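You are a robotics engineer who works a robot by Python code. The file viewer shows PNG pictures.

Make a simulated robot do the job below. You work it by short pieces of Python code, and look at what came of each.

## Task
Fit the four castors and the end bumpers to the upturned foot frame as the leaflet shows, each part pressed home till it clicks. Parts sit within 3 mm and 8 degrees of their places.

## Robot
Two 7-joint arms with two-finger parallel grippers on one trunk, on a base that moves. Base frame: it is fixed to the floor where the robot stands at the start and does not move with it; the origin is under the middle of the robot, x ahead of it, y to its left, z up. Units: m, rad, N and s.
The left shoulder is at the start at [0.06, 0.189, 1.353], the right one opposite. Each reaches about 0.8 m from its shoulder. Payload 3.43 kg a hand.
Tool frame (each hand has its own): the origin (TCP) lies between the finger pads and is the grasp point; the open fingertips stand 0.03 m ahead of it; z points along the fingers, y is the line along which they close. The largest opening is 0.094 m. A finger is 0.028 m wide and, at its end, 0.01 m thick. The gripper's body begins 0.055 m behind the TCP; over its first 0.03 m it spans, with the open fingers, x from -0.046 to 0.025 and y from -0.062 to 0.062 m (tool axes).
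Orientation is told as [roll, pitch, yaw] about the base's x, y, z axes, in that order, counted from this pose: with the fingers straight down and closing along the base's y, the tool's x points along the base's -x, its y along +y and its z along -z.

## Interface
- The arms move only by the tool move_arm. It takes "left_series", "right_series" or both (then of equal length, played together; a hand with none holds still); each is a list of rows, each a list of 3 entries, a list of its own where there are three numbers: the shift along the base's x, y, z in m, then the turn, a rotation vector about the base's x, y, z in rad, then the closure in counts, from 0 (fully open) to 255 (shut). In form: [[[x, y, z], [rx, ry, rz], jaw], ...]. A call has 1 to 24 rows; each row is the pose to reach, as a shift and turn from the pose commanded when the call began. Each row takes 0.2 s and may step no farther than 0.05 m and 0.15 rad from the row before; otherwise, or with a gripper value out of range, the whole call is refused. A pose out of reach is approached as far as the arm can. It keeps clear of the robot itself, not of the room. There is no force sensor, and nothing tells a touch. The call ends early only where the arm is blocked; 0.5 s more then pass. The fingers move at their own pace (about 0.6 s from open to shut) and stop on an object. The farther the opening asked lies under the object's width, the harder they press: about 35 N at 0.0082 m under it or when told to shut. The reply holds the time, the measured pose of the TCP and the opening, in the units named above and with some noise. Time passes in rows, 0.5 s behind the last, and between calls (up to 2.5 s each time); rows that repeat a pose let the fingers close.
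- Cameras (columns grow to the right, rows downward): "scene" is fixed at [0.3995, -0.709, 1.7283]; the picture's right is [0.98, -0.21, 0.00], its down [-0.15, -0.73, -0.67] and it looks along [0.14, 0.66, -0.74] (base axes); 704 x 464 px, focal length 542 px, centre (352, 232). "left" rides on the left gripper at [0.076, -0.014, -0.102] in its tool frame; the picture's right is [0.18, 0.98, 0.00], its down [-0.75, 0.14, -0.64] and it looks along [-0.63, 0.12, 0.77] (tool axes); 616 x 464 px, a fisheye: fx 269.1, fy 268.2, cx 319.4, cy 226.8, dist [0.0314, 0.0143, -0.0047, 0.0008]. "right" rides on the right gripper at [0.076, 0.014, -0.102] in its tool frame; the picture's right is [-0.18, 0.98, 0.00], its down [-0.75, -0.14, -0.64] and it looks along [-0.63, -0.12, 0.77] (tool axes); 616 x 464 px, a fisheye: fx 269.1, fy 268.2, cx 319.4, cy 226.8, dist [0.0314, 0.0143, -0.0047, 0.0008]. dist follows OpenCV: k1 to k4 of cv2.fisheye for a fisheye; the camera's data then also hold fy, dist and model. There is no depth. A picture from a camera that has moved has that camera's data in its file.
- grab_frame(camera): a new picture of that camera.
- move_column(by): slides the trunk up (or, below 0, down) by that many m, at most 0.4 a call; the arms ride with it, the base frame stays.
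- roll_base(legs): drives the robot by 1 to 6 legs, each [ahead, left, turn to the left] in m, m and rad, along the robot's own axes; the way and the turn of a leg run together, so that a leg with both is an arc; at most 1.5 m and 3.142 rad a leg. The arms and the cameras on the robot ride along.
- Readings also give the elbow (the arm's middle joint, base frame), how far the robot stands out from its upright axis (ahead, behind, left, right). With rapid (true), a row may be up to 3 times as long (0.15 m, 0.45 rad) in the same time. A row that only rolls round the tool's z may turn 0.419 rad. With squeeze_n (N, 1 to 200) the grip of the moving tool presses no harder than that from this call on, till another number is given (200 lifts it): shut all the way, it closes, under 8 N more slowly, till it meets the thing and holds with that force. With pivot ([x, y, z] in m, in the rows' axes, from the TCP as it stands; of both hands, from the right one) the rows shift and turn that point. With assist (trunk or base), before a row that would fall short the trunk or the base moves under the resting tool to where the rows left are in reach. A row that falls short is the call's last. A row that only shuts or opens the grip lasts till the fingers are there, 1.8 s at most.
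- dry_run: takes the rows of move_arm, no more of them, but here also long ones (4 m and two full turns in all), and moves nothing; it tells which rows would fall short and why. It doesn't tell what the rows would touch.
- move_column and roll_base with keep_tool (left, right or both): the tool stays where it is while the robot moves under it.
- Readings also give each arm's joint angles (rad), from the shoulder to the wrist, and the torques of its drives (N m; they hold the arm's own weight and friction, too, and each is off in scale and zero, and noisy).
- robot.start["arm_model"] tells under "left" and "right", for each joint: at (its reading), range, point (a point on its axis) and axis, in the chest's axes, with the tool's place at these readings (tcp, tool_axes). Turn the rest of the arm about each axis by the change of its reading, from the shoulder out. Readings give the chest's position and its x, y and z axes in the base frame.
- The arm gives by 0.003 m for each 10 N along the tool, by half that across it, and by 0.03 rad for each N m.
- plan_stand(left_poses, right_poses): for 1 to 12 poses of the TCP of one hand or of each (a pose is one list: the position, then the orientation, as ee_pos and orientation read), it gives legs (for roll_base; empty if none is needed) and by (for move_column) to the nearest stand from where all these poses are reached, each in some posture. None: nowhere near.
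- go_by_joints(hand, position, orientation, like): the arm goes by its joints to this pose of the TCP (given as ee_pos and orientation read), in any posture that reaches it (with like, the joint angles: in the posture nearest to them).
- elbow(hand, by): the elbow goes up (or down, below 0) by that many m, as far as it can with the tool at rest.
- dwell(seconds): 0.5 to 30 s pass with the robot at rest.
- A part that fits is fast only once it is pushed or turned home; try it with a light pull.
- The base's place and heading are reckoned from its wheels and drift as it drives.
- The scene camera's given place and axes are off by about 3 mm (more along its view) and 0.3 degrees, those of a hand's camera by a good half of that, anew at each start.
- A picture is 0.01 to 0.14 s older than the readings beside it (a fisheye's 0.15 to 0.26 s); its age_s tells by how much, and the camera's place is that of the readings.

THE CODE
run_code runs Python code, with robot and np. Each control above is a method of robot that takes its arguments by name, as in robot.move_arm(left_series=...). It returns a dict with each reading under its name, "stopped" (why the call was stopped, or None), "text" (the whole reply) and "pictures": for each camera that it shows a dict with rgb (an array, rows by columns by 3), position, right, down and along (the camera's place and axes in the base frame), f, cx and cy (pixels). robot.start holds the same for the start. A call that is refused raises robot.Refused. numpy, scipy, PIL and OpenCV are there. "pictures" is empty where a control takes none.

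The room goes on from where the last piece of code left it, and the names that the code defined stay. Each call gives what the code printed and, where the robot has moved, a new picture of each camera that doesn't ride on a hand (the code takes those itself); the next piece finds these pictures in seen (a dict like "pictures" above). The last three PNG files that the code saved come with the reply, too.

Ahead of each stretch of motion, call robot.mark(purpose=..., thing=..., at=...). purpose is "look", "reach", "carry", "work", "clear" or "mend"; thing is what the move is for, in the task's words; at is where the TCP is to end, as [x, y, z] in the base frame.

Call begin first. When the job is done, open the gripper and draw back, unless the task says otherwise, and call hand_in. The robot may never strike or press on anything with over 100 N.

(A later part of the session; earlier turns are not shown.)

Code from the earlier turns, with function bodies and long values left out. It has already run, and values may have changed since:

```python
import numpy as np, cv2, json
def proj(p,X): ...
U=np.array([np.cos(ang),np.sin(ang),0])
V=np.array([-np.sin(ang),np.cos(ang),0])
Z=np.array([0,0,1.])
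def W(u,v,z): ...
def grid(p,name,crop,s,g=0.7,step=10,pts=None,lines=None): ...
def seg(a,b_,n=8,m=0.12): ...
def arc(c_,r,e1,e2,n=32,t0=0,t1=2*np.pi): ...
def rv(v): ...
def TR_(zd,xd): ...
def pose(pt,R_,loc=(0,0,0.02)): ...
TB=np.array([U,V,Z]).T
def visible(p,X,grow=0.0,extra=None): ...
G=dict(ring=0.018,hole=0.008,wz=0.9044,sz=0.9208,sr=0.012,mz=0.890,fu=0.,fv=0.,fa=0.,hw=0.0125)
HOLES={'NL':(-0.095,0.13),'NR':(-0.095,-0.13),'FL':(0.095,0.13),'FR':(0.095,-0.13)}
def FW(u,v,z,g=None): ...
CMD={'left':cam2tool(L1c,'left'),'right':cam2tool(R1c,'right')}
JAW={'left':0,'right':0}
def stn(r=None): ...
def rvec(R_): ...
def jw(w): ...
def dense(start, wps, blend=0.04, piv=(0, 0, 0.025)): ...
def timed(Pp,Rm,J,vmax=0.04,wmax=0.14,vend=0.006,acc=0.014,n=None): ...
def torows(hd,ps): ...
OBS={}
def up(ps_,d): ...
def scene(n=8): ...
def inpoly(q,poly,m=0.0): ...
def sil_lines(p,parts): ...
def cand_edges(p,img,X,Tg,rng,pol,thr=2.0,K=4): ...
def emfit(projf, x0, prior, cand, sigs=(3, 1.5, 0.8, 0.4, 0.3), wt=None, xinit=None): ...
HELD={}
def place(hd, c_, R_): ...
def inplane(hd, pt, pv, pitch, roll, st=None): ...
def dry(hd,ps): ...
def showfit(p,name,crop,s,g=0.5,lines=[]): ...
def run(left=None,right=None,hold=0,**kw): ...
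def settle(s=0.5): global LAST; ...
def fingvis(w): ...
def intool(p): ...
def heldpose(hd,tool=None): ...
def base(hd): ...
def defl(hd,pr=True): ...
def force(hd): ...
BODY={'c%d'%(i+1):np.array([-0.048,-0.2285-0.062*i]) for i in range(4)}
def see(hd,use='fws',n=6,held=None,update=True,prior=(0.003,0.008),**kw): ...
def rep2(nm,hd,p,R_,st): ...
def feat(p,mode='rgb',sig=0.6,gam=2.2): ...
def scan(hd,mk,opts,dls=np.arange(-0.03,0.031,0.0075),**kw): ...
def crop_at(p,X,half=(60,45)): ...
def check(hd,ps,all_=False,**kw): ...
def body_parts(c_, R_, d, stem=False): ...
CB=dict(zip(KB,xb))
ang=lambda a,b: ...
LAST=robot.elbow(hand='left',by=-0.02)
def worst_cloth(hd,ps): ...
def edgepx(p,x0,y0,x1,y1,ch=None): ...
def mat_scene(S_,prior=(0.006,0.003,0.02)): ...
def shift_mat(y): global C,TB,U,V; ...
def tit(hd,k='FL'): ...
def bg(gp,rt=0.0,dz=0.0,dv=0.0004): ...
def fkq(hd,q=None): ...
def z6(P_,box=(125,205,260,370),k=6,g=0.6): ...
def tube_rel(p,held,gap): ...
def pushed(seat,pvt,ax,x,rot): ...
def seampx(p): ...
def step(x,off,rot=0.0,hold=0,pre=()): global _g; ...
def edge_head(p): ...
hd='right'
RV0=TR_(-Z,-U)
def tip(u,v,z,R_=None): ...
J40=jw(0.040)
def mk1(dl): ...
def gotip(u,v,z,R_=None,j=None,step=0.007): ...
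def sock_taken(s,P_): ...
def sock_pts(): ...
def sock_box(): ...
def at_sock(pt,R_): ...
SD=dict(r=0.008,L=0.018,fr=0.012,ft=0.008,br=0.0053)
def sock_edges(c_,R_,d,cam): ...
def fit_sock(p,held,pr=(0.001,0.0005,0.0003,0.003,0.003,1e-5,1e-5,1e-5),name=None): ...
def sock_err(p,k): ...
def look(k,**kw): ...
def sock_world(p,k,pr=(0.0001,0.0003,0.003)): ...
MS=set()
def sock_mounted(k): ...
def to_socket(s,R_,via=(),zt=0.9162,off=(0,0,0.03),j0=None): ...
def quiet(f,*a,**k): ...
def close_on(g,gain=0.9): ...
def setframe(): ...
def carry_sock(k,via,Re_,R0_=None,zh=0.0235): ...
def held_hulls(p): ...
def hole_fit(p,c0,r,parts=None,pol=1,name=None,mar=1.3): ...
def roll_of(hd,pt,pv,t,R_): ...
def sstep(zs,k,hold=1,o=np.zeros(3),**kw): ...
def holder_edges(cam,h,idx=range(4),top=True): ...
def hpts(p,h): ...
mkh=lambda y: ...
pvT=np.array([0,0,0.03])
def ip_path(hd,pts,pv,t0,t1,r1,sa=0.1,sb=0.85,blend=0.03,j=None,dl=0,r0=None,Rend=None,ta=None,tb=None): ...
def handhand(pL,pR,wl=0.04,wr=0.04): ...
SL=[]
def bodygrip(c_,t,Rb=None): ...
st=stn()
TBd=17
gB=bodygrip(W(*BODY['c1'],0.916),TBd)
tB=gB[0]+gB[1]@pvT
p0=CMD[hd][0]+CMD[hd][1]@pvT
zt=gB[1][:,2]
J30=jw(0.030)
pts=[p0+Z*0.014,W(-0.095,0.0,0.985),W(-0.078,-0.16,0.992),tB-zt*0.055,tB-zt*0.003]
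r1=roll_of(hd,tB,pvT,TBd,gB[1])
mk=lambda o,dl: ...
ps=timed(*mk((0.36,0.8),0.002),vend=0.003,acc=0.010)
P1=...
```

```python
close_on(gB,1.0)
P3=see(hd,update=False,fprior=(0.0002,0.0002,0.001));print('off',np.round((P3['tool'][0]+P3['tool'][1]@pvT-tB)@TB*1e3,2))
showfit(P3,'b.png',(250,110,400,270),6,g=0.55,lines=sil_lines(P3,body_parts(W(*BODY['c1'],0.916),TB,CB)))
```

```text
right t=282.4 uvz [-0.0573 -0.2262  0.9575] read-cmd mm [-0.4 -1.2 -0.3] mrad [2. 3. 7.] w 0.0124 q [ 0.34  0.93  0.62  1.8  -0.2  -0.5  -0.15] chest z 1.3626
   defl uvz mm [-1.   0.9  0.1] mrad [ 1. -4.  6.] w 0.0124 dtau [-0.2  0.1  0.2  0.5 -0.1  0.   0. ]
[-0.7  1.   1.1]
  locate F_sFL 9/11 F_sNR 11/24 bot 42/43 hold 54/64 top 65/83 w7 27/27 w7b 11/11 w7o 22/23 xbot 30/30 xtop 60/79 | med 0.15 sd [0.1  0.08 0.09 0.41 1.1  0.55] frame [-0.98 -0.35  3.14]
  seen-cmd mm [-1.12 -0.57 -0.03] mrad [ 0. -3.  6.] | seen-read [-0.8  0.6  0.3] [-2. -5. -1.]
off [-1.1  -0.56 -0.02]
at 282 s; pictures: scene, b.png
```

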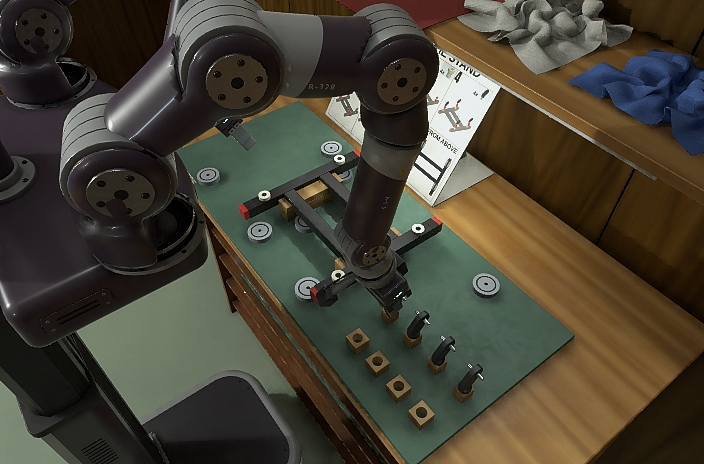

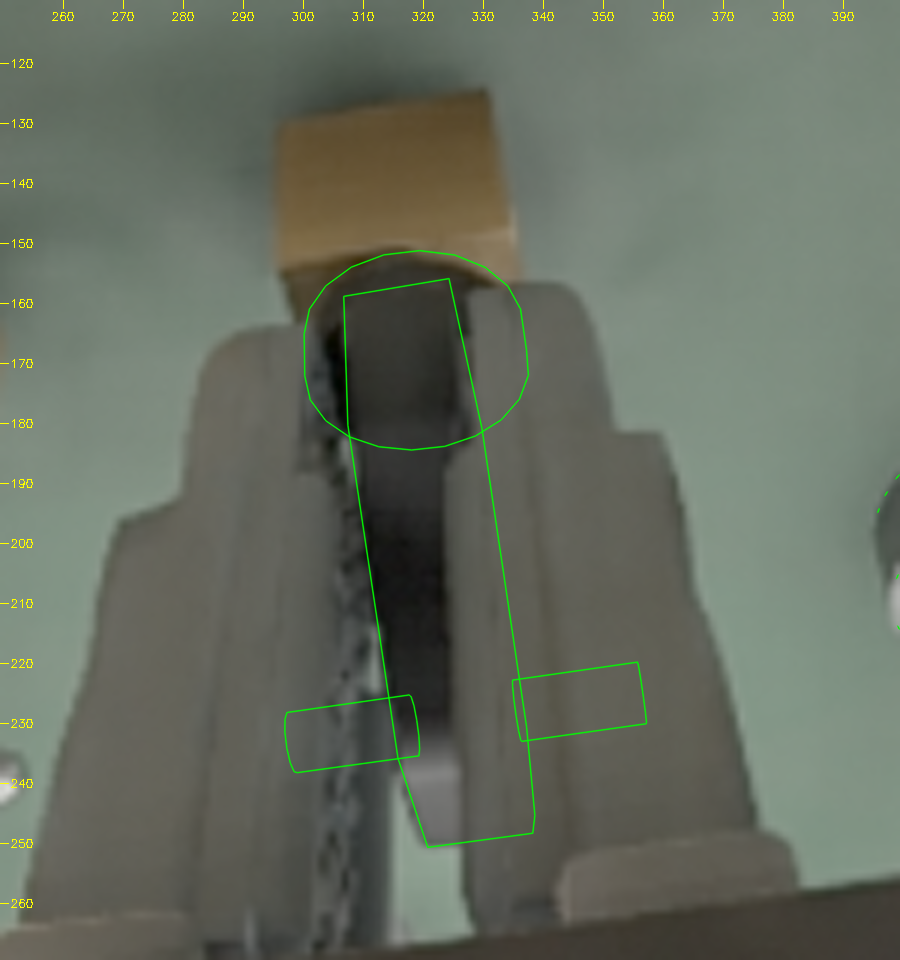

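```python
settle(0.5);print(LAST['right_gripper_width']);defl(hd);print(np.round(force(hd),1))
P3=see(hd,update=False,fprior=(0.0002,0.0002,0.001));print('off',np.round((P3['tool'][0]+P3['tool'][1]@pvT-tB)@TB*1e3,2))
grid(P3,'b.png',(280,135,360,255),9,g=0.4)
grid(P1,'a.png',(280,135,370,255),9,g=0.45)
S1=scene();b=crop_at(S1,W(*BODY['c2'],0.94),(45,40));grid(S1,'c.png',b,11,g=0.5)
```

```text
0.0124
   defl uvz mm [-1.   1.   0.1] mrad [ 1. -4.  6.] w 0.0124 dtau [ 0.1  0.4  0.1  0.5 -0.1  0.1  0. ]
[-0.8  0.1  0.3]
  locate F_sFL 10/11 F_sNR 10/24 bot 38/42 hold 54/64 top 71/83 w7 27/27 w7b 10/11 w7o 22/22 xbot 30/32 xtop 57/79 | med 0.13 sd [0.1  0.08 0.09 0.41 1.09 0.55] frame [-0.91 -0.32  3.27]
  seen-cmd mm [-1.05 -0.7  -0.07] mrad [ 0. -2.  6.] | seen-read [-0.7  0.3  0.2] [-2. -5. -1.]
off [-1.04 -0.69 -0.07]
at 283 s; pictures: scene, b.png, a.png, c.png
```

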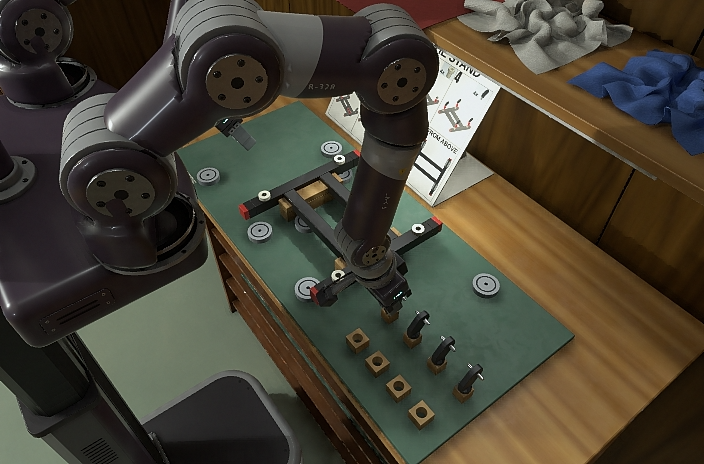

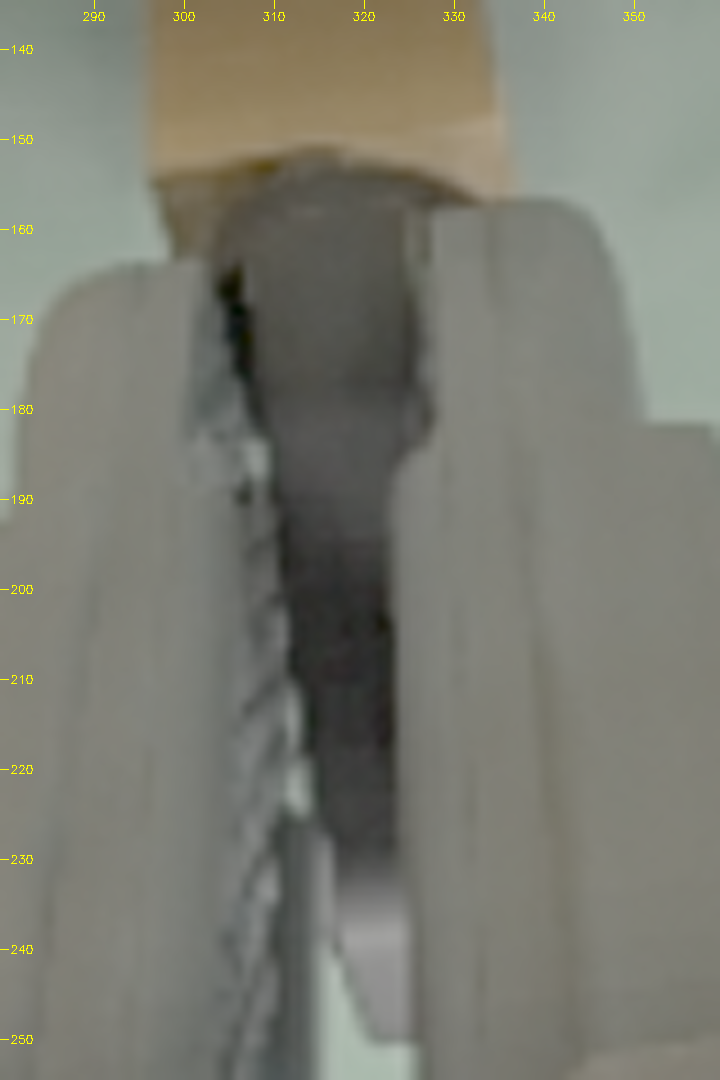

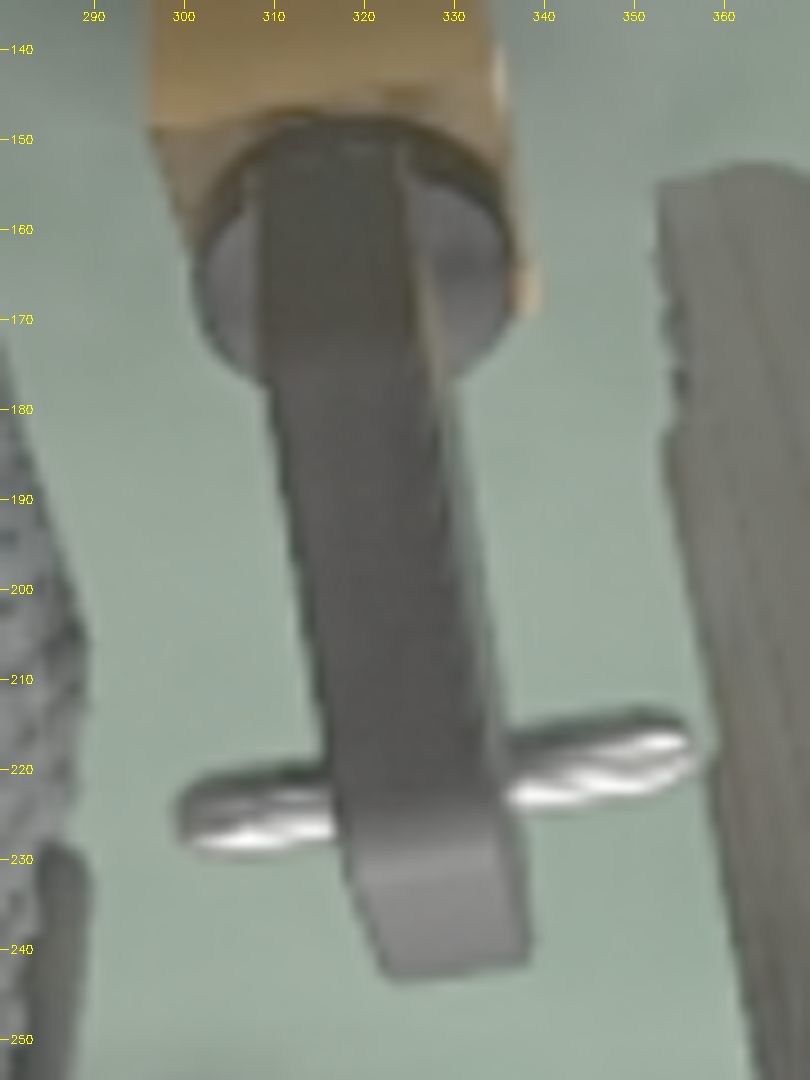

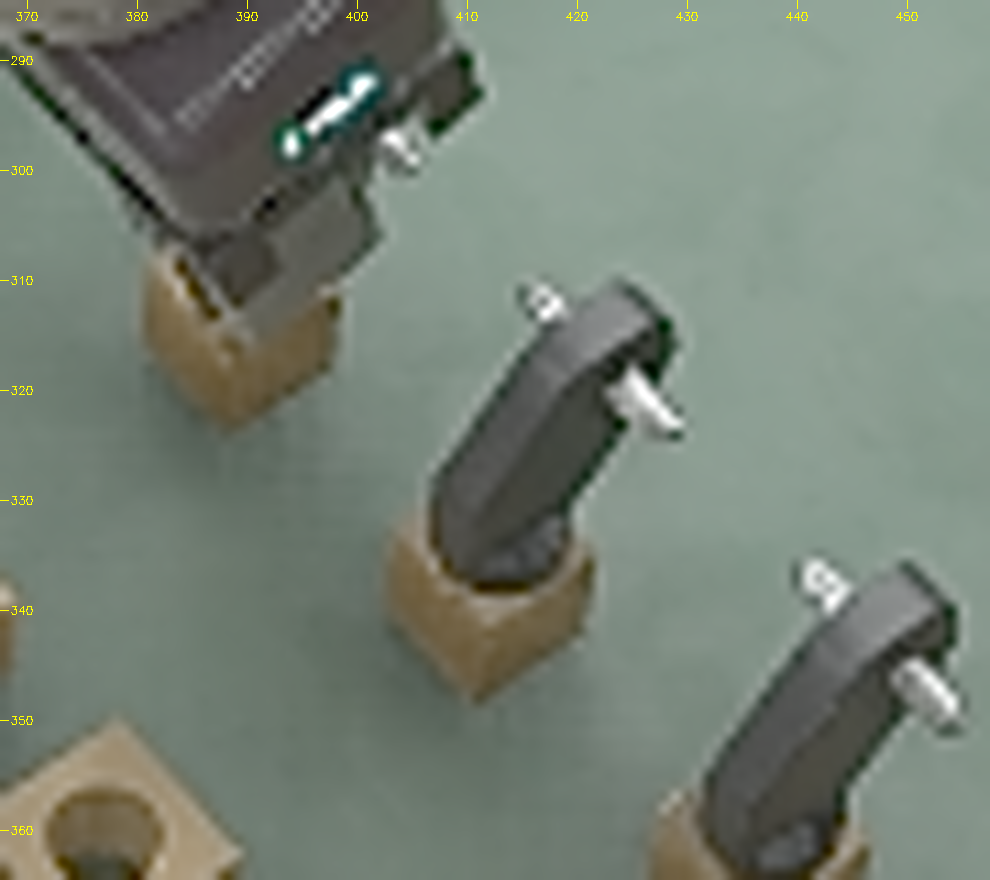

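```python
def bodygrip(c_,t,Rb=None,rib=0.0015):
    Rb=TB if Rb is None else Rb;tr=np.radians(t);n=np.array([np.cos(tr),0,np.sin(tr)]);d=np.array([np.sin(tr),0,-np.cos(tr)])
    fe=np.array([CB['ua'],0,CB['za']])@n-0.003-0.0035;cn=fe-0.014
    poly=np.array([[CB['a%d'%i],0,CB['b%d'%i]] for i in range(7)]);P_=np.concatenate([np.linspace(poly[i],poly[(i+1)%7],30) for i in range(7)])
    cd=(P_[P_@n<fe+0.001]@d).min()+0.022-rib
    return pose(c_+Rb@(cn*n+cd*d),TR_(Rb@d,-Rb@n),(0,0,0.03))
gB2=bodygrip(W(*BODY['c1'],0.916),TBd);print(np.round((gB2[0]-gB[0])@TB*1e3,1));tB=gB2[0]+gB2[1]@pvT
q=intool(P3);print([np.round(proj(q,np.array([0.014,0.0062,z_])),1) for z_ in(0.03,0.012,0.008,0.004)])
CMD[hd]=(P3['tool'][0],CMD[hd][1]);c=CMD[hd];J22=jw(0.022)
robot.mark(purpose='mend',thing='castor body',at=list(map(float,gB2[0])))
g=up(gB2,Z*0.0005)
run(right=[(*c,J22),(c[0]+0.5*(g[0]-c[0]),c[1],J22),(g[0],c[1],J22),(g[0],c[1],J22),(g[0],c[1],255)]);settle(0.5)
P3=see(hd,update=False,fprior=(0.0002,0.0002,0.001));print('off',np.round((P3['tool'][0]+P3['tool'][1]@pvT-tB)@TB*1e3,2))
grid(P3,'b.png',(280,125,360,245),9,g=0.4,lines=sil_lines(P3,body_parts(W(*BODY['c1'],0.916),TB,CB)))
```

```text
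[-2.3 -0.   9.2]
[array([325.4, 158.4]), array([326.1, 174.2]), array([326.3, 178.2]), array([326.5, 182.5])]
right t=284.6 uvz [-0.0582 -0.2271  0.9677] read-cmd mm [ 1.  -2.1  0.2] mrad [2. 3. 7.] w 0.0089 q [ 0.34  0.89  0.62  1.83 -0.2  -0.49 -0.15] chest z 1.3627
  locate F_sFL 12/15 F_sNR 17/24 bot 45/46 hold 60/68 top 86/96 w7 27/27 w7b 9/10 w7o 22/22 xbot 32/34 xtop 66/87 | med 0.18 sd [0.11 0.08 0.09 0.38 1.1  0.54] frame [-0.96 -0.3   2.59]
  seen-cmd mm [0.29 0.28 0.45] mrad [-2. -1.  6.] | seen-read [-0.8  2.3  0.3] [-1. -8. -2.]
off [0.3  0.28 0.96]
at 285 s; pictures: scene, b.png
```

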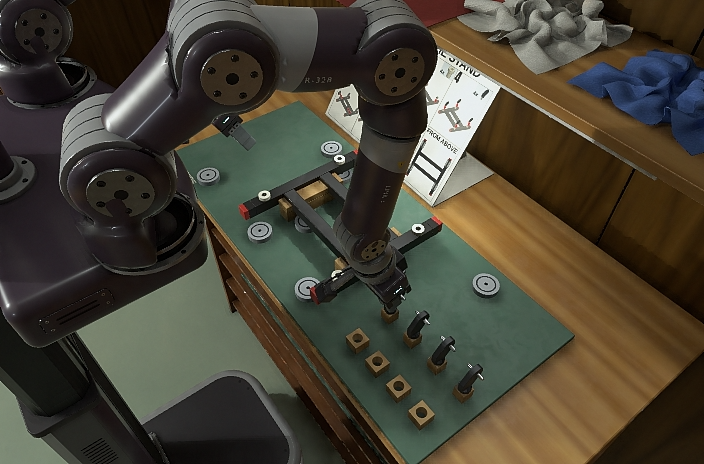

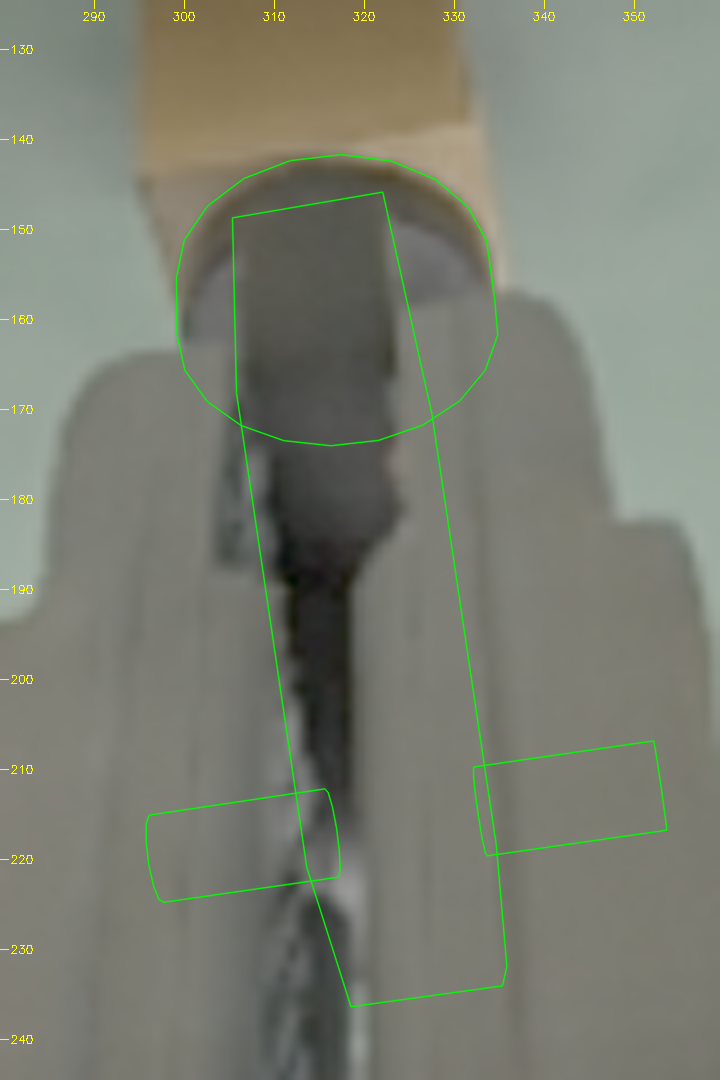

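```python
def body_taken(k,P_):
    t,R_=P_['tool'];c_=R_.T@(W(*BODY[k],0.916)-t);Rb=R_.T@TB
    # the pads square the plate to the hand
    y=np.array([0,1.0,0])*np.sign(Rb[1,1]);z=Rb[:,2]-y*(y@Rb[:,2]);z/=np.linalg.norm(z);c_[1]=0
    HELD[hd]=(c_,np.array([np.cross(y,z),y,z]).T);del BODY[k]
    for s in'pac': OBS.pop(k+s,None)
    print('held',np.round(c_*1e3,2),np.round(HELD[hd][1],3))
CB.update(sl=0.022,sr=0.005)
def body_pts(): return np.concatenate(body_parts(*HELD[hd],CB,True))
def body_box():
    X=body_pts();return [(list(X.min(0)-0.001),list(X.max(0)+0.001))]
body_taken('c1',P3);setframe()
def RF(): return rv(Z*G['fa'])@TB
c0=heldpose(hd)[0];h=FW(*HOLES['FL'],0.953);pvH=HELD[hd][0];gE=place(hd,h,RF())
pts=[c0+Z*0.04,W(-0.04,-0.20,0.985),W(0.0,-0.1,0.995),W(0.085,0.09,0.994),h+Z*0.039,h+Z*0.029]
r1=roll_of(hd,h,pvH,TBd,gE[1])
def ip_path(hd,pts,pv,t0,t1,r1,sa=0.1,sb=0.85,blend=0.03,j=None,dl=0,r0=None,Rend=None,ta=None,tb=None,w0=0.2,w1=0.2,dip=0):
    R0_=CMD[hd][1];p0=CMD[hd][0]+R0_@pv;I=np.eye(3)
    P_,_,_=dense((p0,I,0),[(p,I) for p in pts],blend,(0,0,0));n=len(P_);s=np.linspace(0,1,n)
    def ramp(a,b): k=np.clip((s-a)/(b-a),0,1);return k*k*(3-2*k)*0.5+k*0.5
    k=ramp(sa,sb);kt=ramp(sa if ta is None else ta,sb if tb is None else tb);k0=1-ramp(sa,sa+w0);k1=ramp(sb-w1,sb)
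    r0=roll_of(hd,p0,pv,t0,R0_) if r0 is None else r0;st=stn()
    Rs=np.array([inplane(hd,P_[i],pv,t0+(t1-t0)*kt[i]+dip*np.sin(np.pi*k[i]),r0+(r1-r0)*k[i],st) for i in range(n)])
    e0=rvec(R0_@Rs[0].T);e1=np.zeros(3) if Rend is None else rvec(Rend@Rs[-1].T);sh=st[0]+st[1]@np.array([0.0585,0.1888*(1 if hd=='left' else -1),0])
    def rad(p): d=p-sh;d[2]=0;return d/np.linalg.norm(d)
    Rs=np.array([rv(e0*k0[i]+e1*k1[i]-rad(P_[i])*dl*np.clip(3*np.sin(np.pi*k[i]),0,1))@Rs[i] for i in range(n)])
    J=np.full(n,JAW[hd]) if j is None else np.interp(s,*j)
    return P_-Rs@pv,Rs,J
mk=lambda o,dl:ip_path(hd,pts,pvH,TBd,TBd,r1,0.09,0.96,blend=0.02,dl=dl,Rend=gE[1],w1=o[0],dip=o[1])
ps=scan(hd,mk,[(0.2,0),(0.2,-6),(0.25,-10)],vmax=0.037,vend=0.002,acc=0.007)
ok=check(hd,ps,all_=True,held=body_pts(),wmin=0.009,skip=('c1h',));print(worst_cloth(hd,ps))
```

```text
held [ 6.74  0.   52.33] [[-0.956  0.    -0.294]
 [ 0.     1.     0.   ]
 [ 0.294  0.    -0.956]]
   (0.2, 0) 16 ..+++++++
   (0.2, -6) 16 ....+++++
   (0.25, -10) 16 ...++++++
  use ((0.2, 0), np.float64(0.0075))
    [ 0.33  0.87  0.63  1.84 -0.21 -0.49 -0.14] 0.0 0.0
    [ 0.33  0.8   0.63  1.89 -0.21 -0.47 -0.13] 0.0 0.0
    [ 0.3   0.72  0.62  1.95 -0.2  -0.43 -0.11] 0.0 0.0
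    [ 0.18  0.64  0.61  1.98 -0.09 -0.39 -0.13] 0.0 0.0
    [ 0.05  0.64  0.6   1.95  0.02 -0.35 -0.13] 0.0 0.0
    [-0.05  0.64  0.58  1.92  0.03 -0.3  -0.06] 0.0 0.0
    [-0.14  0.66  0.56  1.87  0.03 -0.24  0.02] 0.0 0.0
    [-0.22  0.69  0.53  1.8   0.04 -0.18  0.1 ] 0.0 0.0
    [-0.29  0.73  0.5   1.72  0.07 -0.11  0.16] 0.0 0.0
    [-0.35  0.8   0.43  1.66  0.18 -0.04  0.14] 0.0 0.001
    [-0.41  1.14 -0.17  1.9   0.72 -0.03 -0.32] 0.0011 0.007
    [-0.49  1.18 -0.19  1.77  2.39 -0.13 -1.91] 0.0001 0.001
    [-0.55  1.18 -0.12  1.62  2.5  -0.23 -1.97] 0.0 0.0
    [-0.58  1.19 -0.07  1.52  2.56 -0.3  -2.  ] 0.0 0.0
    [-0.6   1.2  -0.03  1.44  2.6  -0.33 -2.04] 0.0 0.0
    [-0.6   1.2   0.    1.41  2.6  -0.33 -2.04] 0.0 0.0
right rows 16 q_end [-0.6   1.2   0.    1.41  2.6  -0.33 -2.04] maxerr 0.0011 0.007 {'cloth': 0.03} {'held-mat': (8.9, 0), 'held-msFL': (7.0, 15)} | every row is in reach
[180, 185, 181, 156, 129, 109, 97, 80, 68, 55, 43, 35, 32, 31, 32, 32]
at 285 s; pictures: scene
```

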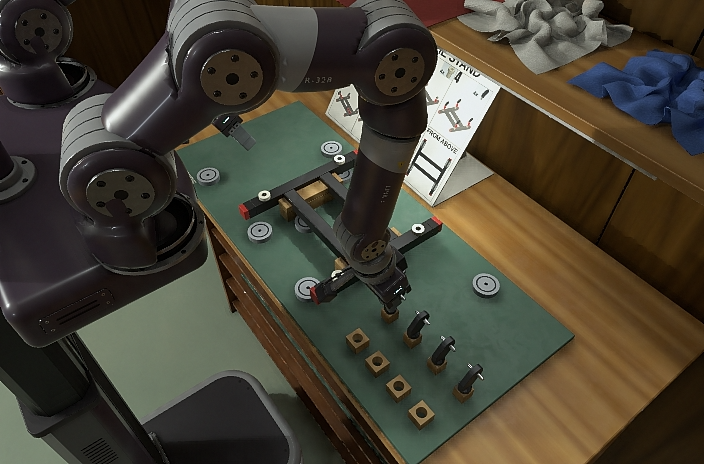

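```python
def dry_br(hd,ps,a=(1.3,-1.3)):
    # '+' reachable and the last roll joint has room both ways; 'f' reachable but flipped; '.' falls short
    if not dry(hd,ps).startswith('every'): return '.'
    p_,R_,j=ps[-1];st_=max(1,int(np.ceil(len(ps)/21)));sub=ps[::-1][::st_][::-1]
    for x in a:
        if not robot.dry_run(**{hd+'_series':torows(hd,sub+[(p_,R_@rv([0,0,x/2]),j),(p_,R_@rv([0,0,x]),j)])})['text'].startswith('every'): return 'f'
    return '+'
def scan2(hd,mk,opts,dls=np.arange(-0.0225,0.023,0.005625),a=(1.3,-1.3),**kw):
    best=None;kw=dict(dict(vend=0.003,wmax=0.145),**kw)
    for o in opts:
        s=''.join(dry_br(hd,timed(*mk(o,dl),**kw),a) for dl in dls);n=len(timed(*mk(o,0),**kw));print('  ',o,n,s)
        import re
        for m in re.finditer(r'\++',s):
            val=min(m.end()-m.start(),6)-0.3*n
            if best is None or val>best[0]: best=(val,o,float(np.clip((dls[m.start()]+dls[m.end()-1])/2,max(dls[m.start()],-0.008),min(dls[m.end()-1],0.008)) if dls[m.start()]<=0.008 and dls[m.end()-1]>=-0.008 else (dls[m.start()]+dls[m.end()-1])/2))
    if best is None: return None
    print('  use',best[1:]);return timed(*mk(*best[1:]),**kw)
ps=scan2(hd,mk,[(0.2,0),(0.12,0),(0.2,-6),(0.25,-10),(0.15,-10),(0.15,-14)],vmax=0.037,vend=0.002,acc=0.007)
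ok=check(hd,ps,all_=True,held=body_pts(),wmin=0.009,skip=('c1h',));print(worst_cloth(hd,ps))
```

```text
(0.2, 0) 16 .++++++++
   (0.12, 0) 16 ....+++++
   (0.2, -6) 16 ...++++++
   (0.25, -10) 16 ...++++++
   (0.15, -10) 16 ...++++++
   (0.15, -14) 16 ...++++++
  use ((0.2, 0), 0.002812499999999992)
    [ 0.33  0.87  0.63  1.84 -0.21 -0.49 -0.14] 0.0 0.0
    [ 0.33  0.8   0.63  1.89 -0.21 -0.47 -0.13] 0.0 0.0
    [ 0.3   0.72  0.62  1.95 -0.2  -0.43 -0.11] 0.0 0.0
    [ 0.18  0.64  0.61  1.98 -0.1  -0.39 -0.12] 0.0 0.0
    [ 0.05  0.64  0.6   1.95  0.   -0.35 -0.12] 0.0 0.0
    [-0.05  0.64  0.58  1.92  0.01 -0.3  -0.04] 0.0 0.0
    [-0.14  0.66  0.56  1.87  0.01 -0.24  0.04] 0.0 0.0
    [-0.22  0.69  0.53  1.8   0.01 -0.18  0.13] 0.0 0.0
    [-0.29  0.73  0.5   1.72  0.02 -0.11  0.21] 0.0 0.0
    [-0.35  0.78  0.46  1.63  0.06 -0.03  0.26] 0.0 0.0
    [-0.41  1.13 -0.15  1.89  0.57 -0.02 -0.17] 0.0011 0.008
    [-0.49  1.18 -0.19  1.77  2.4  -0.13 -1.92] 0.0002 0.001
    [-0.55  1.18 -0.12  1.62  2.5  -0.23 -1.97] 0.0 0.0
    [-0.58  1.19 -0.07  1.52  2.56 -0.3  -2.  ] 0.0 0.0
    [-0.6   1.2  -0.04  1.44  2.6  -0.33 -2.04] 0.0 0.0
    [-0.6   1.2   0.    1.41  2.6  -0.33 -2.04] 0.0 0.0
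right rows 16 q_end [-0.6   1.2   0.    1.41  2.6  -0.33 -2.04] maxerr 0.0011 0.008 {'cloth': 0.03} {'held-mat': (8.9, 0), 'held-msFL': (7.0, 15)} | every row is in reach
[180, 185, 181, 157, 129, 110, 97, 80, 67, 55, 43, 35, 32, 31, 32, 32]
at 285 s; pictures: scene
```

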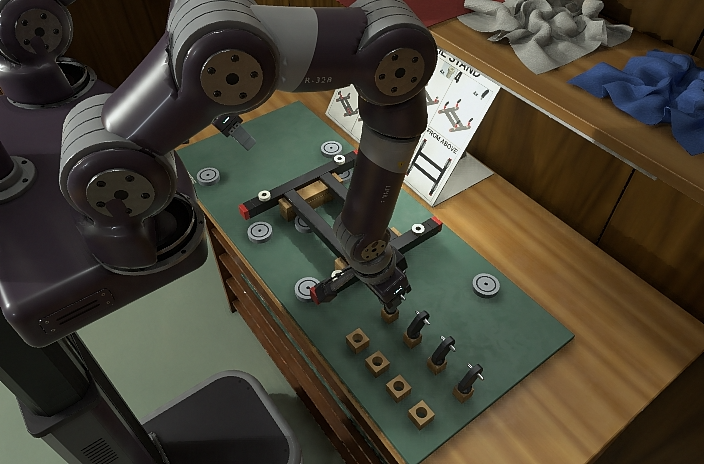

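```python
ps=timed(*mk((0.2,-6),0.006),vmax=0.037,vend=0.002,acc=0.007,wmax=0.145)
if check(hd,ps,held=body_pts(),wmin=0.009,skip=('c1h',)) and dry_br(hd,ps)=='+':
    print(worst_cloth(hd,ps))
    robot.mark(purpose='carry',thing='castor body',at=list(map(float,gE[0])))
    run(right=ps);settle(0.5);MS.discard('FL')
    P4=see(hd,held=body_box(),prior=(0.003,0.005))
    showfit(P4,'b.png',(270,90,370,190),10,g=0.55,lines=sil_lines(P4,body_parts(*heldpose(hd),CB,True))+[arc(FW(*HOLES['FL'],0.953),r,U,V,40)[0] for r in(0.012,0.0057)])
    grid(P4,'a.png',(270,90,370,190),10,g=0.55)
    S1=scene();b=crop_at(S1,heldpose(hd)[0],(24,26));grid(S1,'c.png',b,17,g=0.6,lines=sil_lines(S1,body_parts(*heldpose(hd),CB,True)))
```

```text
right rows 16 q_end [-0.6   1.15  0.1   1.35 -0.53  0.33  1.09] maxerr 0.0006 0.007 {'cloth': 0.03} {'held-mat': (8.9, 0), 'held-msFL': (7.0, 15)} | every row is in reach
[180, 185, 180, 153, 125, 102, 80, 60, 49, 40, 33, 31, 30, 30, 32, 32]
right t=290.2 uvz [0.0881 0.1324 1.0345] read-cmd mm [3.6 2.6 0.5] mrad [-3.  5.  2.] w 0.0089 q [-0.6   1.03  0.36  1.17 -0.46  0.38  1.01] chest z 1.3593
  locate F_sFR 21/24 bot 15/15 top 65/78 w4 52/52 w4b 14/15 w4o 36/36 w6 13/13 w6o 8/8 w8 40/40 xbot 0/12 xtop 77/80 | med 0.20 sd [0.3  0.3  0.27 1.13 2.06 0.79] frame [-0.86 -0.98  1.49]
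  seen-cmd mm [1.58 2.08 1.42] mrad [ 3. -0.  3.] | seen-read [-1.9 -0.6  0.9] [ 6. -5.  1.]
at 291 s; pictures: scene, b.png, a.png, c.png
```

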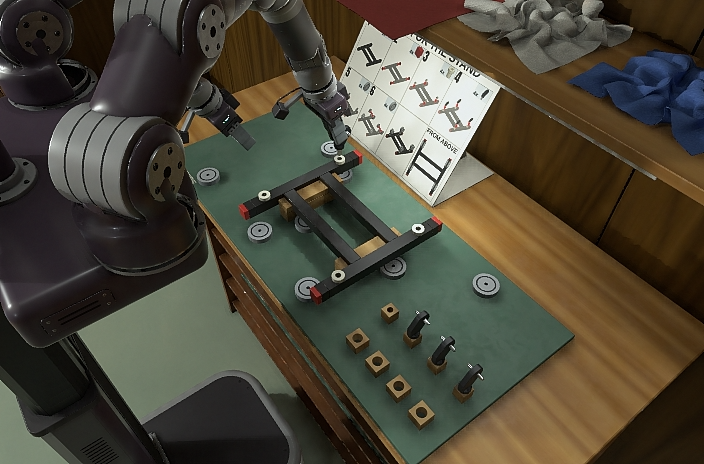

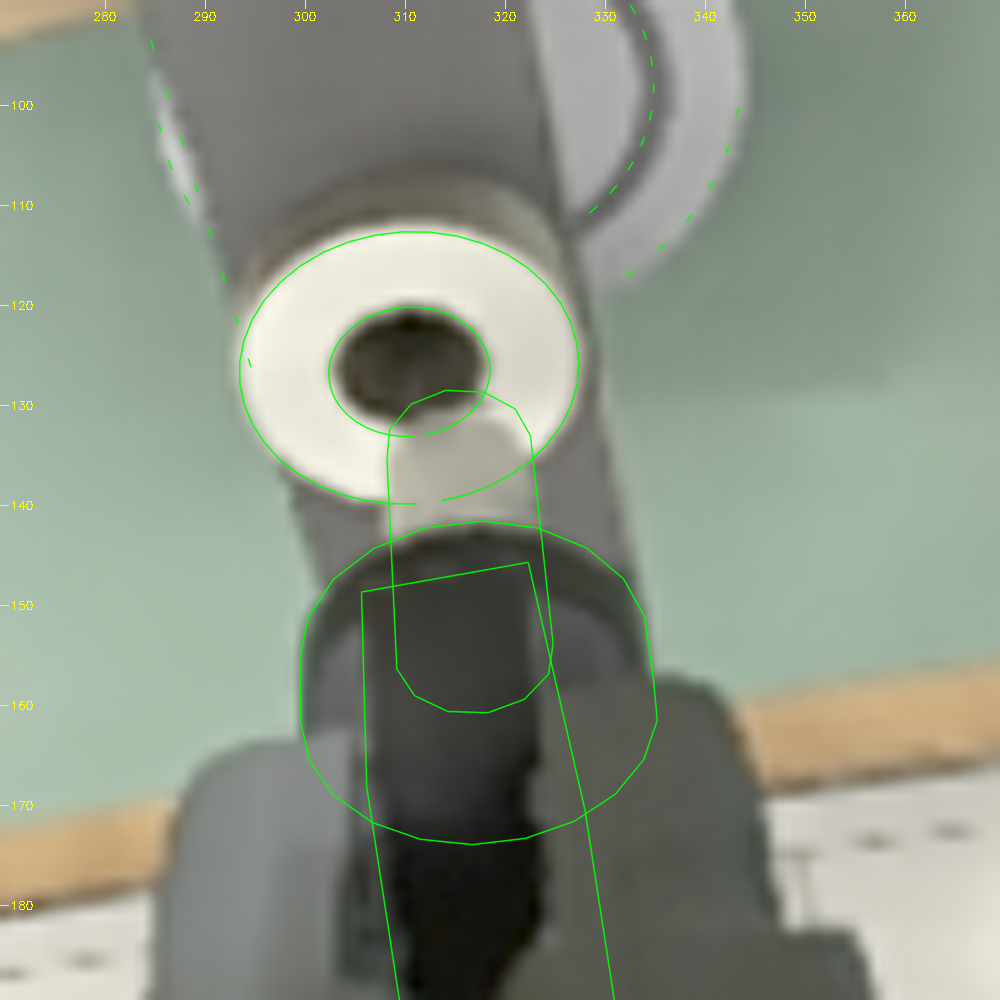

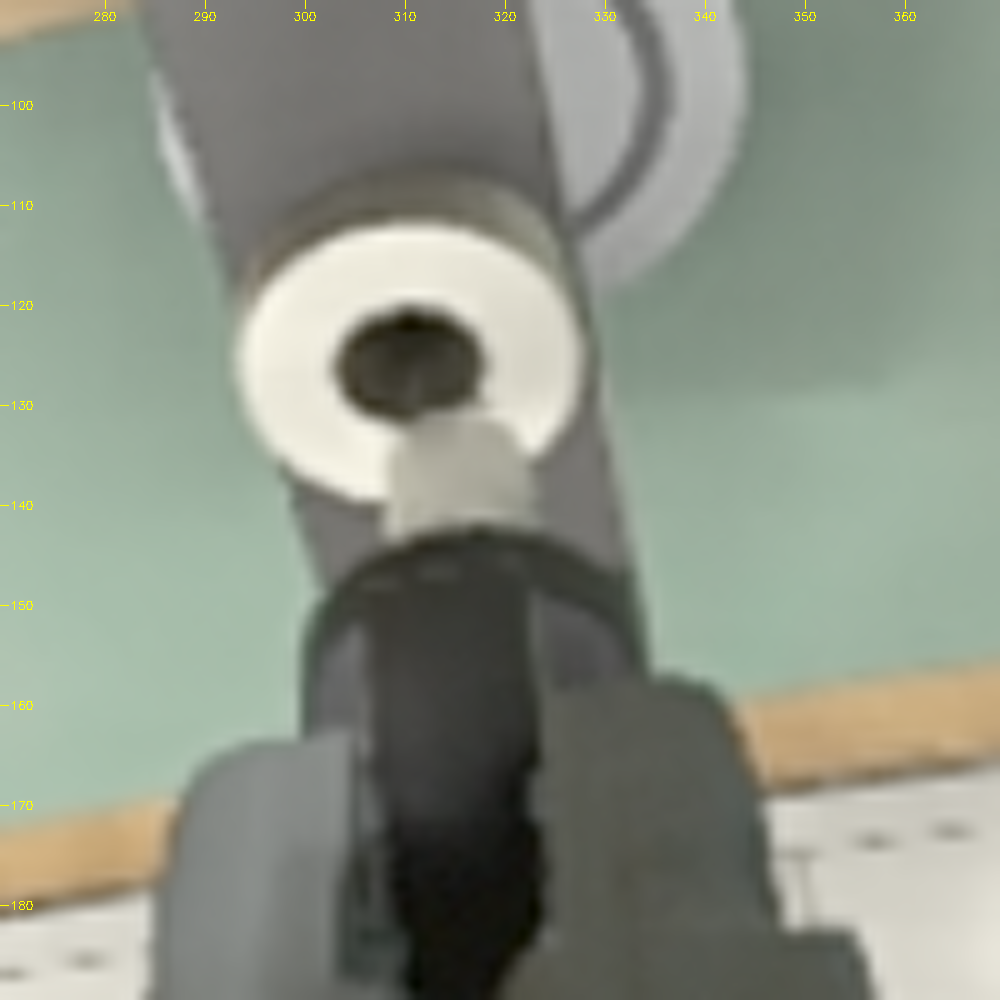

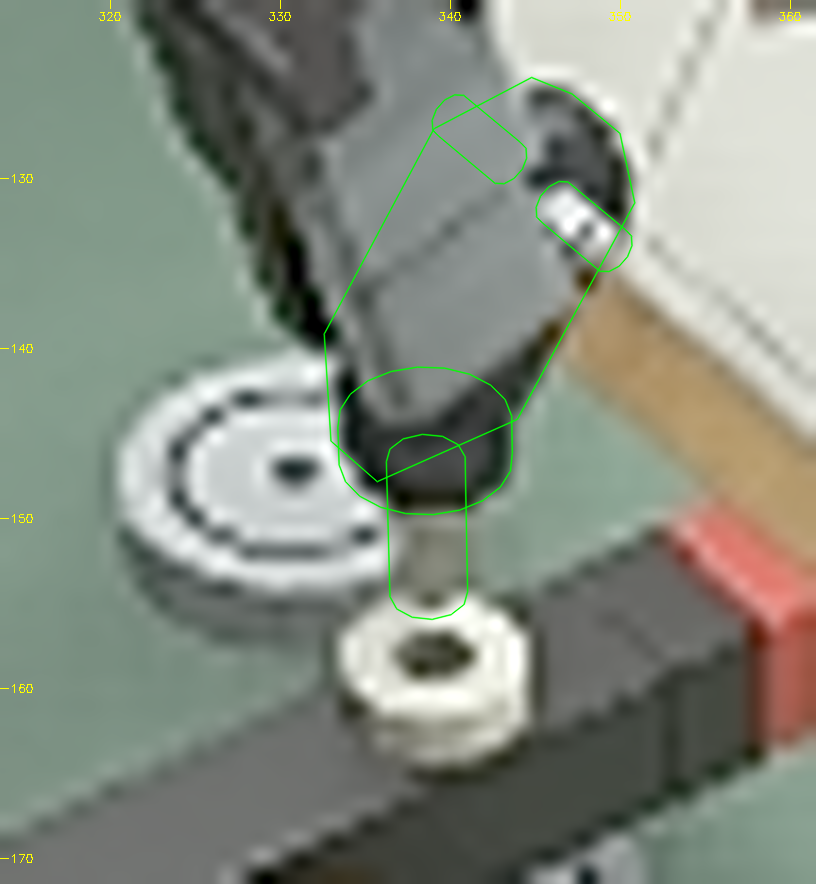

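```python
CB.update(sl=0.020,sr=0.005,cr=0.0107,pr=0.0027,pl=0.0165)
def fit_body(p,held,pr=(0.0007,0.0005,0.0003,0.004,0.004,0.0003,0.0002,0.001),name=None):
    q=intool(p);img=feat(p);c0,R0_=held;cam=q['position']
    def pts(y):
        c_=c0+R0_@y[:3];R_=R0_@rv([y[3],y[4],0]);ax=R_[:,2];o=cam-c_;e1=o-ax*(o@ax);e1/=np.linalg.norm(e1);e2=np.cross(ax,e1);cr,sr,sl=CB['cr']+y[5],CB['sr']+y[6],CB['sl']+y[7]
        th=np.arctan2(o@e1,o@ax);z0=min(sl-0.003,np.sqrt(cr**2-sr**2)/np.tan(th)+0.001)
        L_=[arc(c_,cr,e1,e2,30,-1.45,1.45),arc(c_-ax*sl,sr-0.0003,e1,e2,10,-0.9,0.9)]+[seg(c_-ax*z0+e2*s*sr,c_-ax*(sl-0.001)+e2*s*sr,6) for s in(1,-1)]
        return np.concatenate([l[0] for l in L_]),np.concatenate([l[1] for l in L_])
    y=np.zeros(8)
    for rng,sg in((3,(1.5,1.0,0.7)),(1.5,(0.7,0.5,0.35))):
        X,T_=pts(y);v=fingvis(p['w']-0.002)(q,X);cand=cand_edges(q,img,X[v],T_[v],rng,0);y,w,r_,sd,sc=emfit(lambda y:proj(q,pts(y)[0][v]),np.zeros(8),pr,cand,sg,xinit=y)
    print('  body fit',np.round(y*1e3,2),'sd',np.round(sd*1e3,2),(w>0.5).sum(),len(w))
    if name: X,T_=pts(y);c=proj(q,c0).astype(int);grid(q,name,(c[0]-40,c[1]-45,c[0]+40,c[1]+25),12,g=0.55,lines=[np.array([a_-b_*2e-4,a_+b_*2e-4]) for a_,b_ in zip(X[v],T_[v])])
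    return (c0+R0_@y[:3],R0_@rv([y[3],y[4],0])),y
def sock_fix(p,k,name=None):
    img=feat(p);c0=FW(*HOLES[k],0.953);y=np.zeros(3);q=dict(p);q['held']=[];parts=body_parts(*heldpose(hd,p['tool']),CB,True)
    def f(y):
        L_=[arc(c0+TB@y,0.0119,U,V,60),arc(c0+TB@y,SD['br'],U,V,30)];return np.concatenate([l[0] for l in L_]),np.concatenate([l[1] for l in L_])
    pol=np.r_[np.full(60,-1),np.full(30,1)]
    for rng,sg in((3,(1.5,1,0.6)),(1.5,(0.6,0.4,0.3))):
        X,T_=f(y);v=visible(q,X)
        for h_ in parts: v&=~inpoly(proj(p,X),proj(p,h_),1.3)
        cand=cand_edges(q,img,X[v],T_[v],rng,pol[v]);y,w,r_,sd,sc=emfit(lambda y:proj(q,f(y)[0][v]),np.zeros(3),[0.001,0.001,0.0002],cand,sg,xinit=y)
    c_,R_=heldpose(hd,p['tool']);e=(c_-R_[:,2]*CB['sl']-c0-TB@y)@TB
    print('  socket',np.round(y*1e3,2),(w>0.5).sum(),len(w),'| tip-bore mm',np.round(e*1e3,2),'rot mrad',np.round(rvec(R_@RF().T)@TB*1e3))
    if name: X,T_=f(y);c=proj(p,c0).astype(int);grid(p,name,(c[0]-35,c[1]-25,c[0]+35,c[1]+45),12,g=0.6,lines=[np.array([a_-b_*2e-4,a_+b_*2e-4]) for a_,b_ in zip(X[v],T_[v])]+sil_lines(p,[parts[0],parts[-1]]))
    return e
Hn,y=fit_body(P4,HELD[hd],name='a.png');HELD[hd]=Hn;e=sock_fix(P4,'FL','b.png')
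```

```text
body fit [ 0.07 -0.1   0.04 -1.77  0.31  0.34 -0.15  0.27] sd [0.29 0.08 0.28 3.4  3.95 0.14 0.08 0.35] 49 52
  socket [-0.38  0.12 -0.08] 72 72 | tip-bore mm [ 1.49  2.66 10.53] rot mrad [1. 0. 2.]
at 291 s; pictures: a.png, b.png
```

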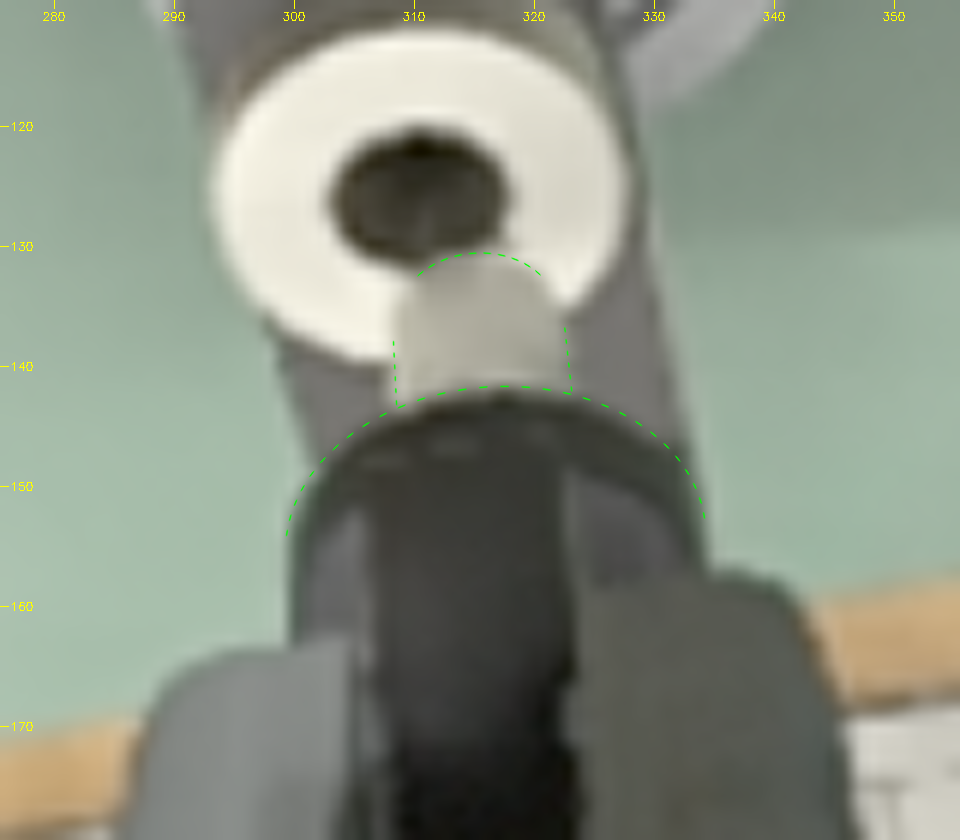

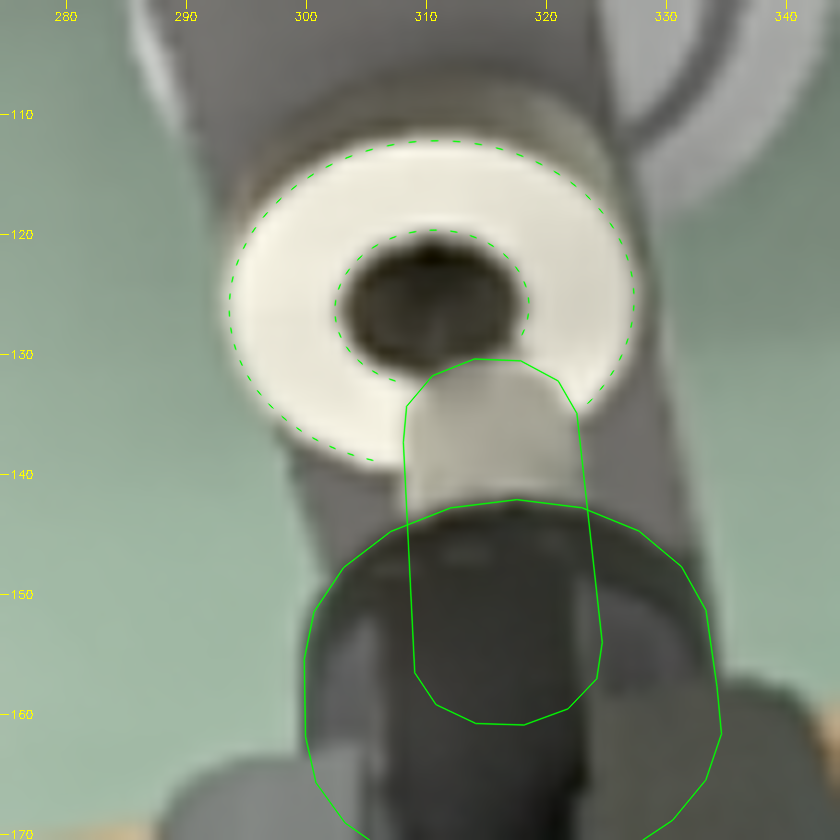

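```python
CB['cr']=0.011
c=CMD[hd];o=-U*0.0014-V*0.0025
run(right=[(*up(c,o-Z*0.003),255),(*up(c,o-Z*0.0065),255),(*up(c,o-Z*0.0083),255)]);settle(0.5)
P5=see(hd,held=body_box(),update=False,prior=(0.002,0.003));e=sock_fix(P5,'FL','b.png')
```

```text
right t=291.6 uvz [0.0854 0.1278 1.0261] read-cmd mm [ 0.8 -1.5 -1. ] mrad [-6.  5. -1.] w 0.0089 q [-0.6   1.03  0.37  1.17 -0.48  0.36  1.03] chest z 1.3593
  locate F_sFR 21/24 bot 15/15 top 77/99 w4 52/52 w4b 10/11 w4o 36/36 w6 11/11 w6o 9/9 w8 40/40 xbot 0/13 xtop 76/80 | med 0.19 sd [0.25 0.27 0.23 0.98 1.68 0.76] frame [-0.75 -1.18  2.41]
  seen-cmd mm [-0.45 -1.54  0.11] mrad [1. 1. 1.] | seen-read [-1.2  0.1  1. ] [ 6. -4.  1.]
  socket [-0.25  0.04 -0.05] 59 59 | tip-bore mm [-0.54 -1.17  2.32] rot mrad [2. 1. 2.]
at 292 s; pictures: scene, b.png
```

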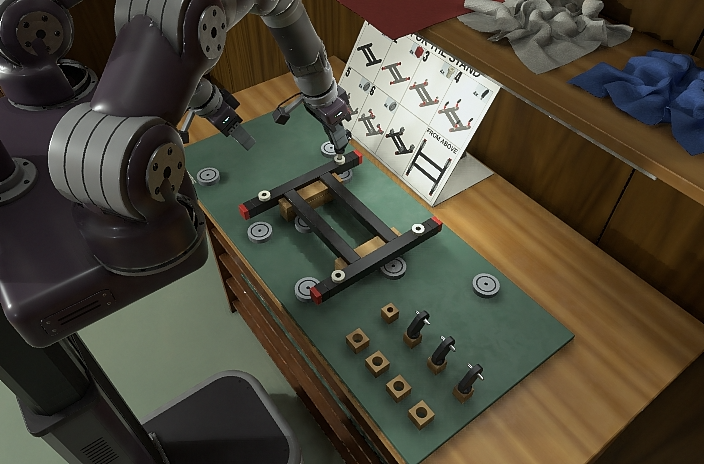

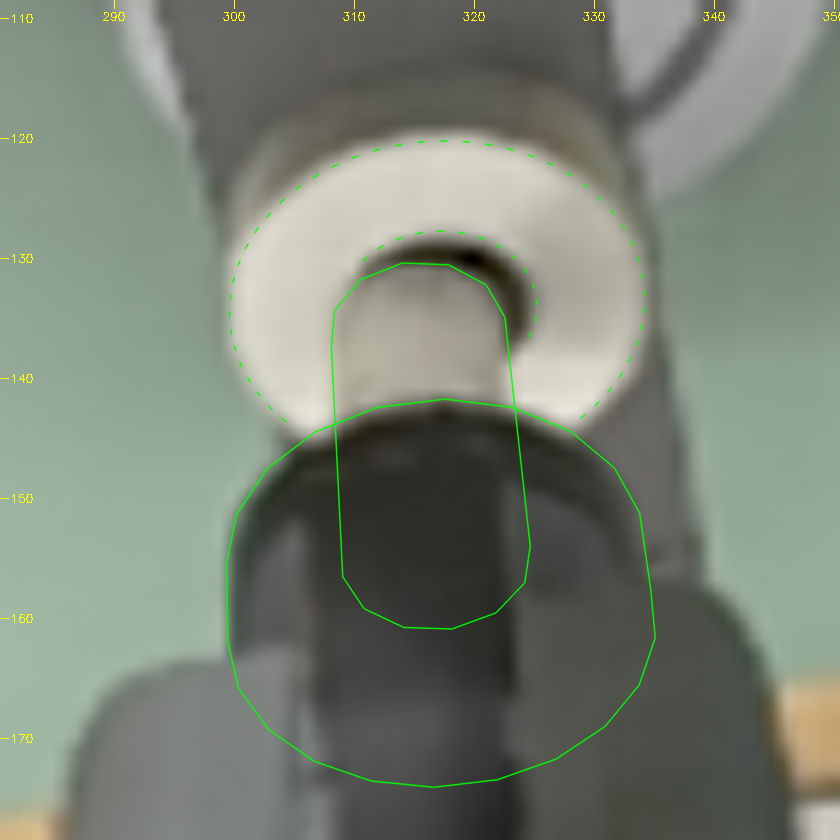

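```python
base(hd);c=CMD[hd];o=U*0.0005+V*0.0012
run(right=[(*up(c,o),255),(*up(c,o-Z*0.0008),255),(*up(c,o-Z*0.002),255),(*up(c,o-Z*0.004),255),(*up(c,o-Z*0.0062),255)],hold=1);defl(hd);print(np.round(force(hd),1))
P6=see(hd,held=body_box(),update=False,prior=(0.002,0.003));e=sock_fix(P6,'FL','b.png')
```

```text
right t=293.3 uvz [0.0846 0.1285 1.0196] read-cmd mm [-0.6 -2.  -1.3] mrad [-6.  5. -1.] w 0.0089 q [-0.6   1.05  0.38  1.15 -0.49  0.36  1.04] chest z 1.3593
   defl uvz mm [-1.3 -0.4 -0.4] mrad [0. 0. 0.] w 0.0089 dtau [ 0.1 -0.2 -0.2  0.5  0.2 -0.2 -0. ]
[-0.8 -0.4  1. ]
  locate F_sFR 22/24 bot 15/15 top 68/77 w4 52/52 w4b 16/16 w4o 36/36 w6 11/11 w6o 7/7 w8 40/40 xbot 0/14 xtop 78/80 | med 0.20 sd [0.25 0.27 0.24 0.98 1.74 0.77] frame [-0.62 -1.05  2.42]
  seen-cmd mm [-1.56 -0.54  2.05] mrad [-2. -0.  0.] | seen-read [-1.   1.5  3.3] [ 4. -5.  1.]
  socket [-0.22  0.02 -0.09] 44 44 | tip-bore mm [-1.24  0.8  -1.9 ] rot mrad [-1.  0.  2.]
at 293 s; pictures: scene, b.png
```

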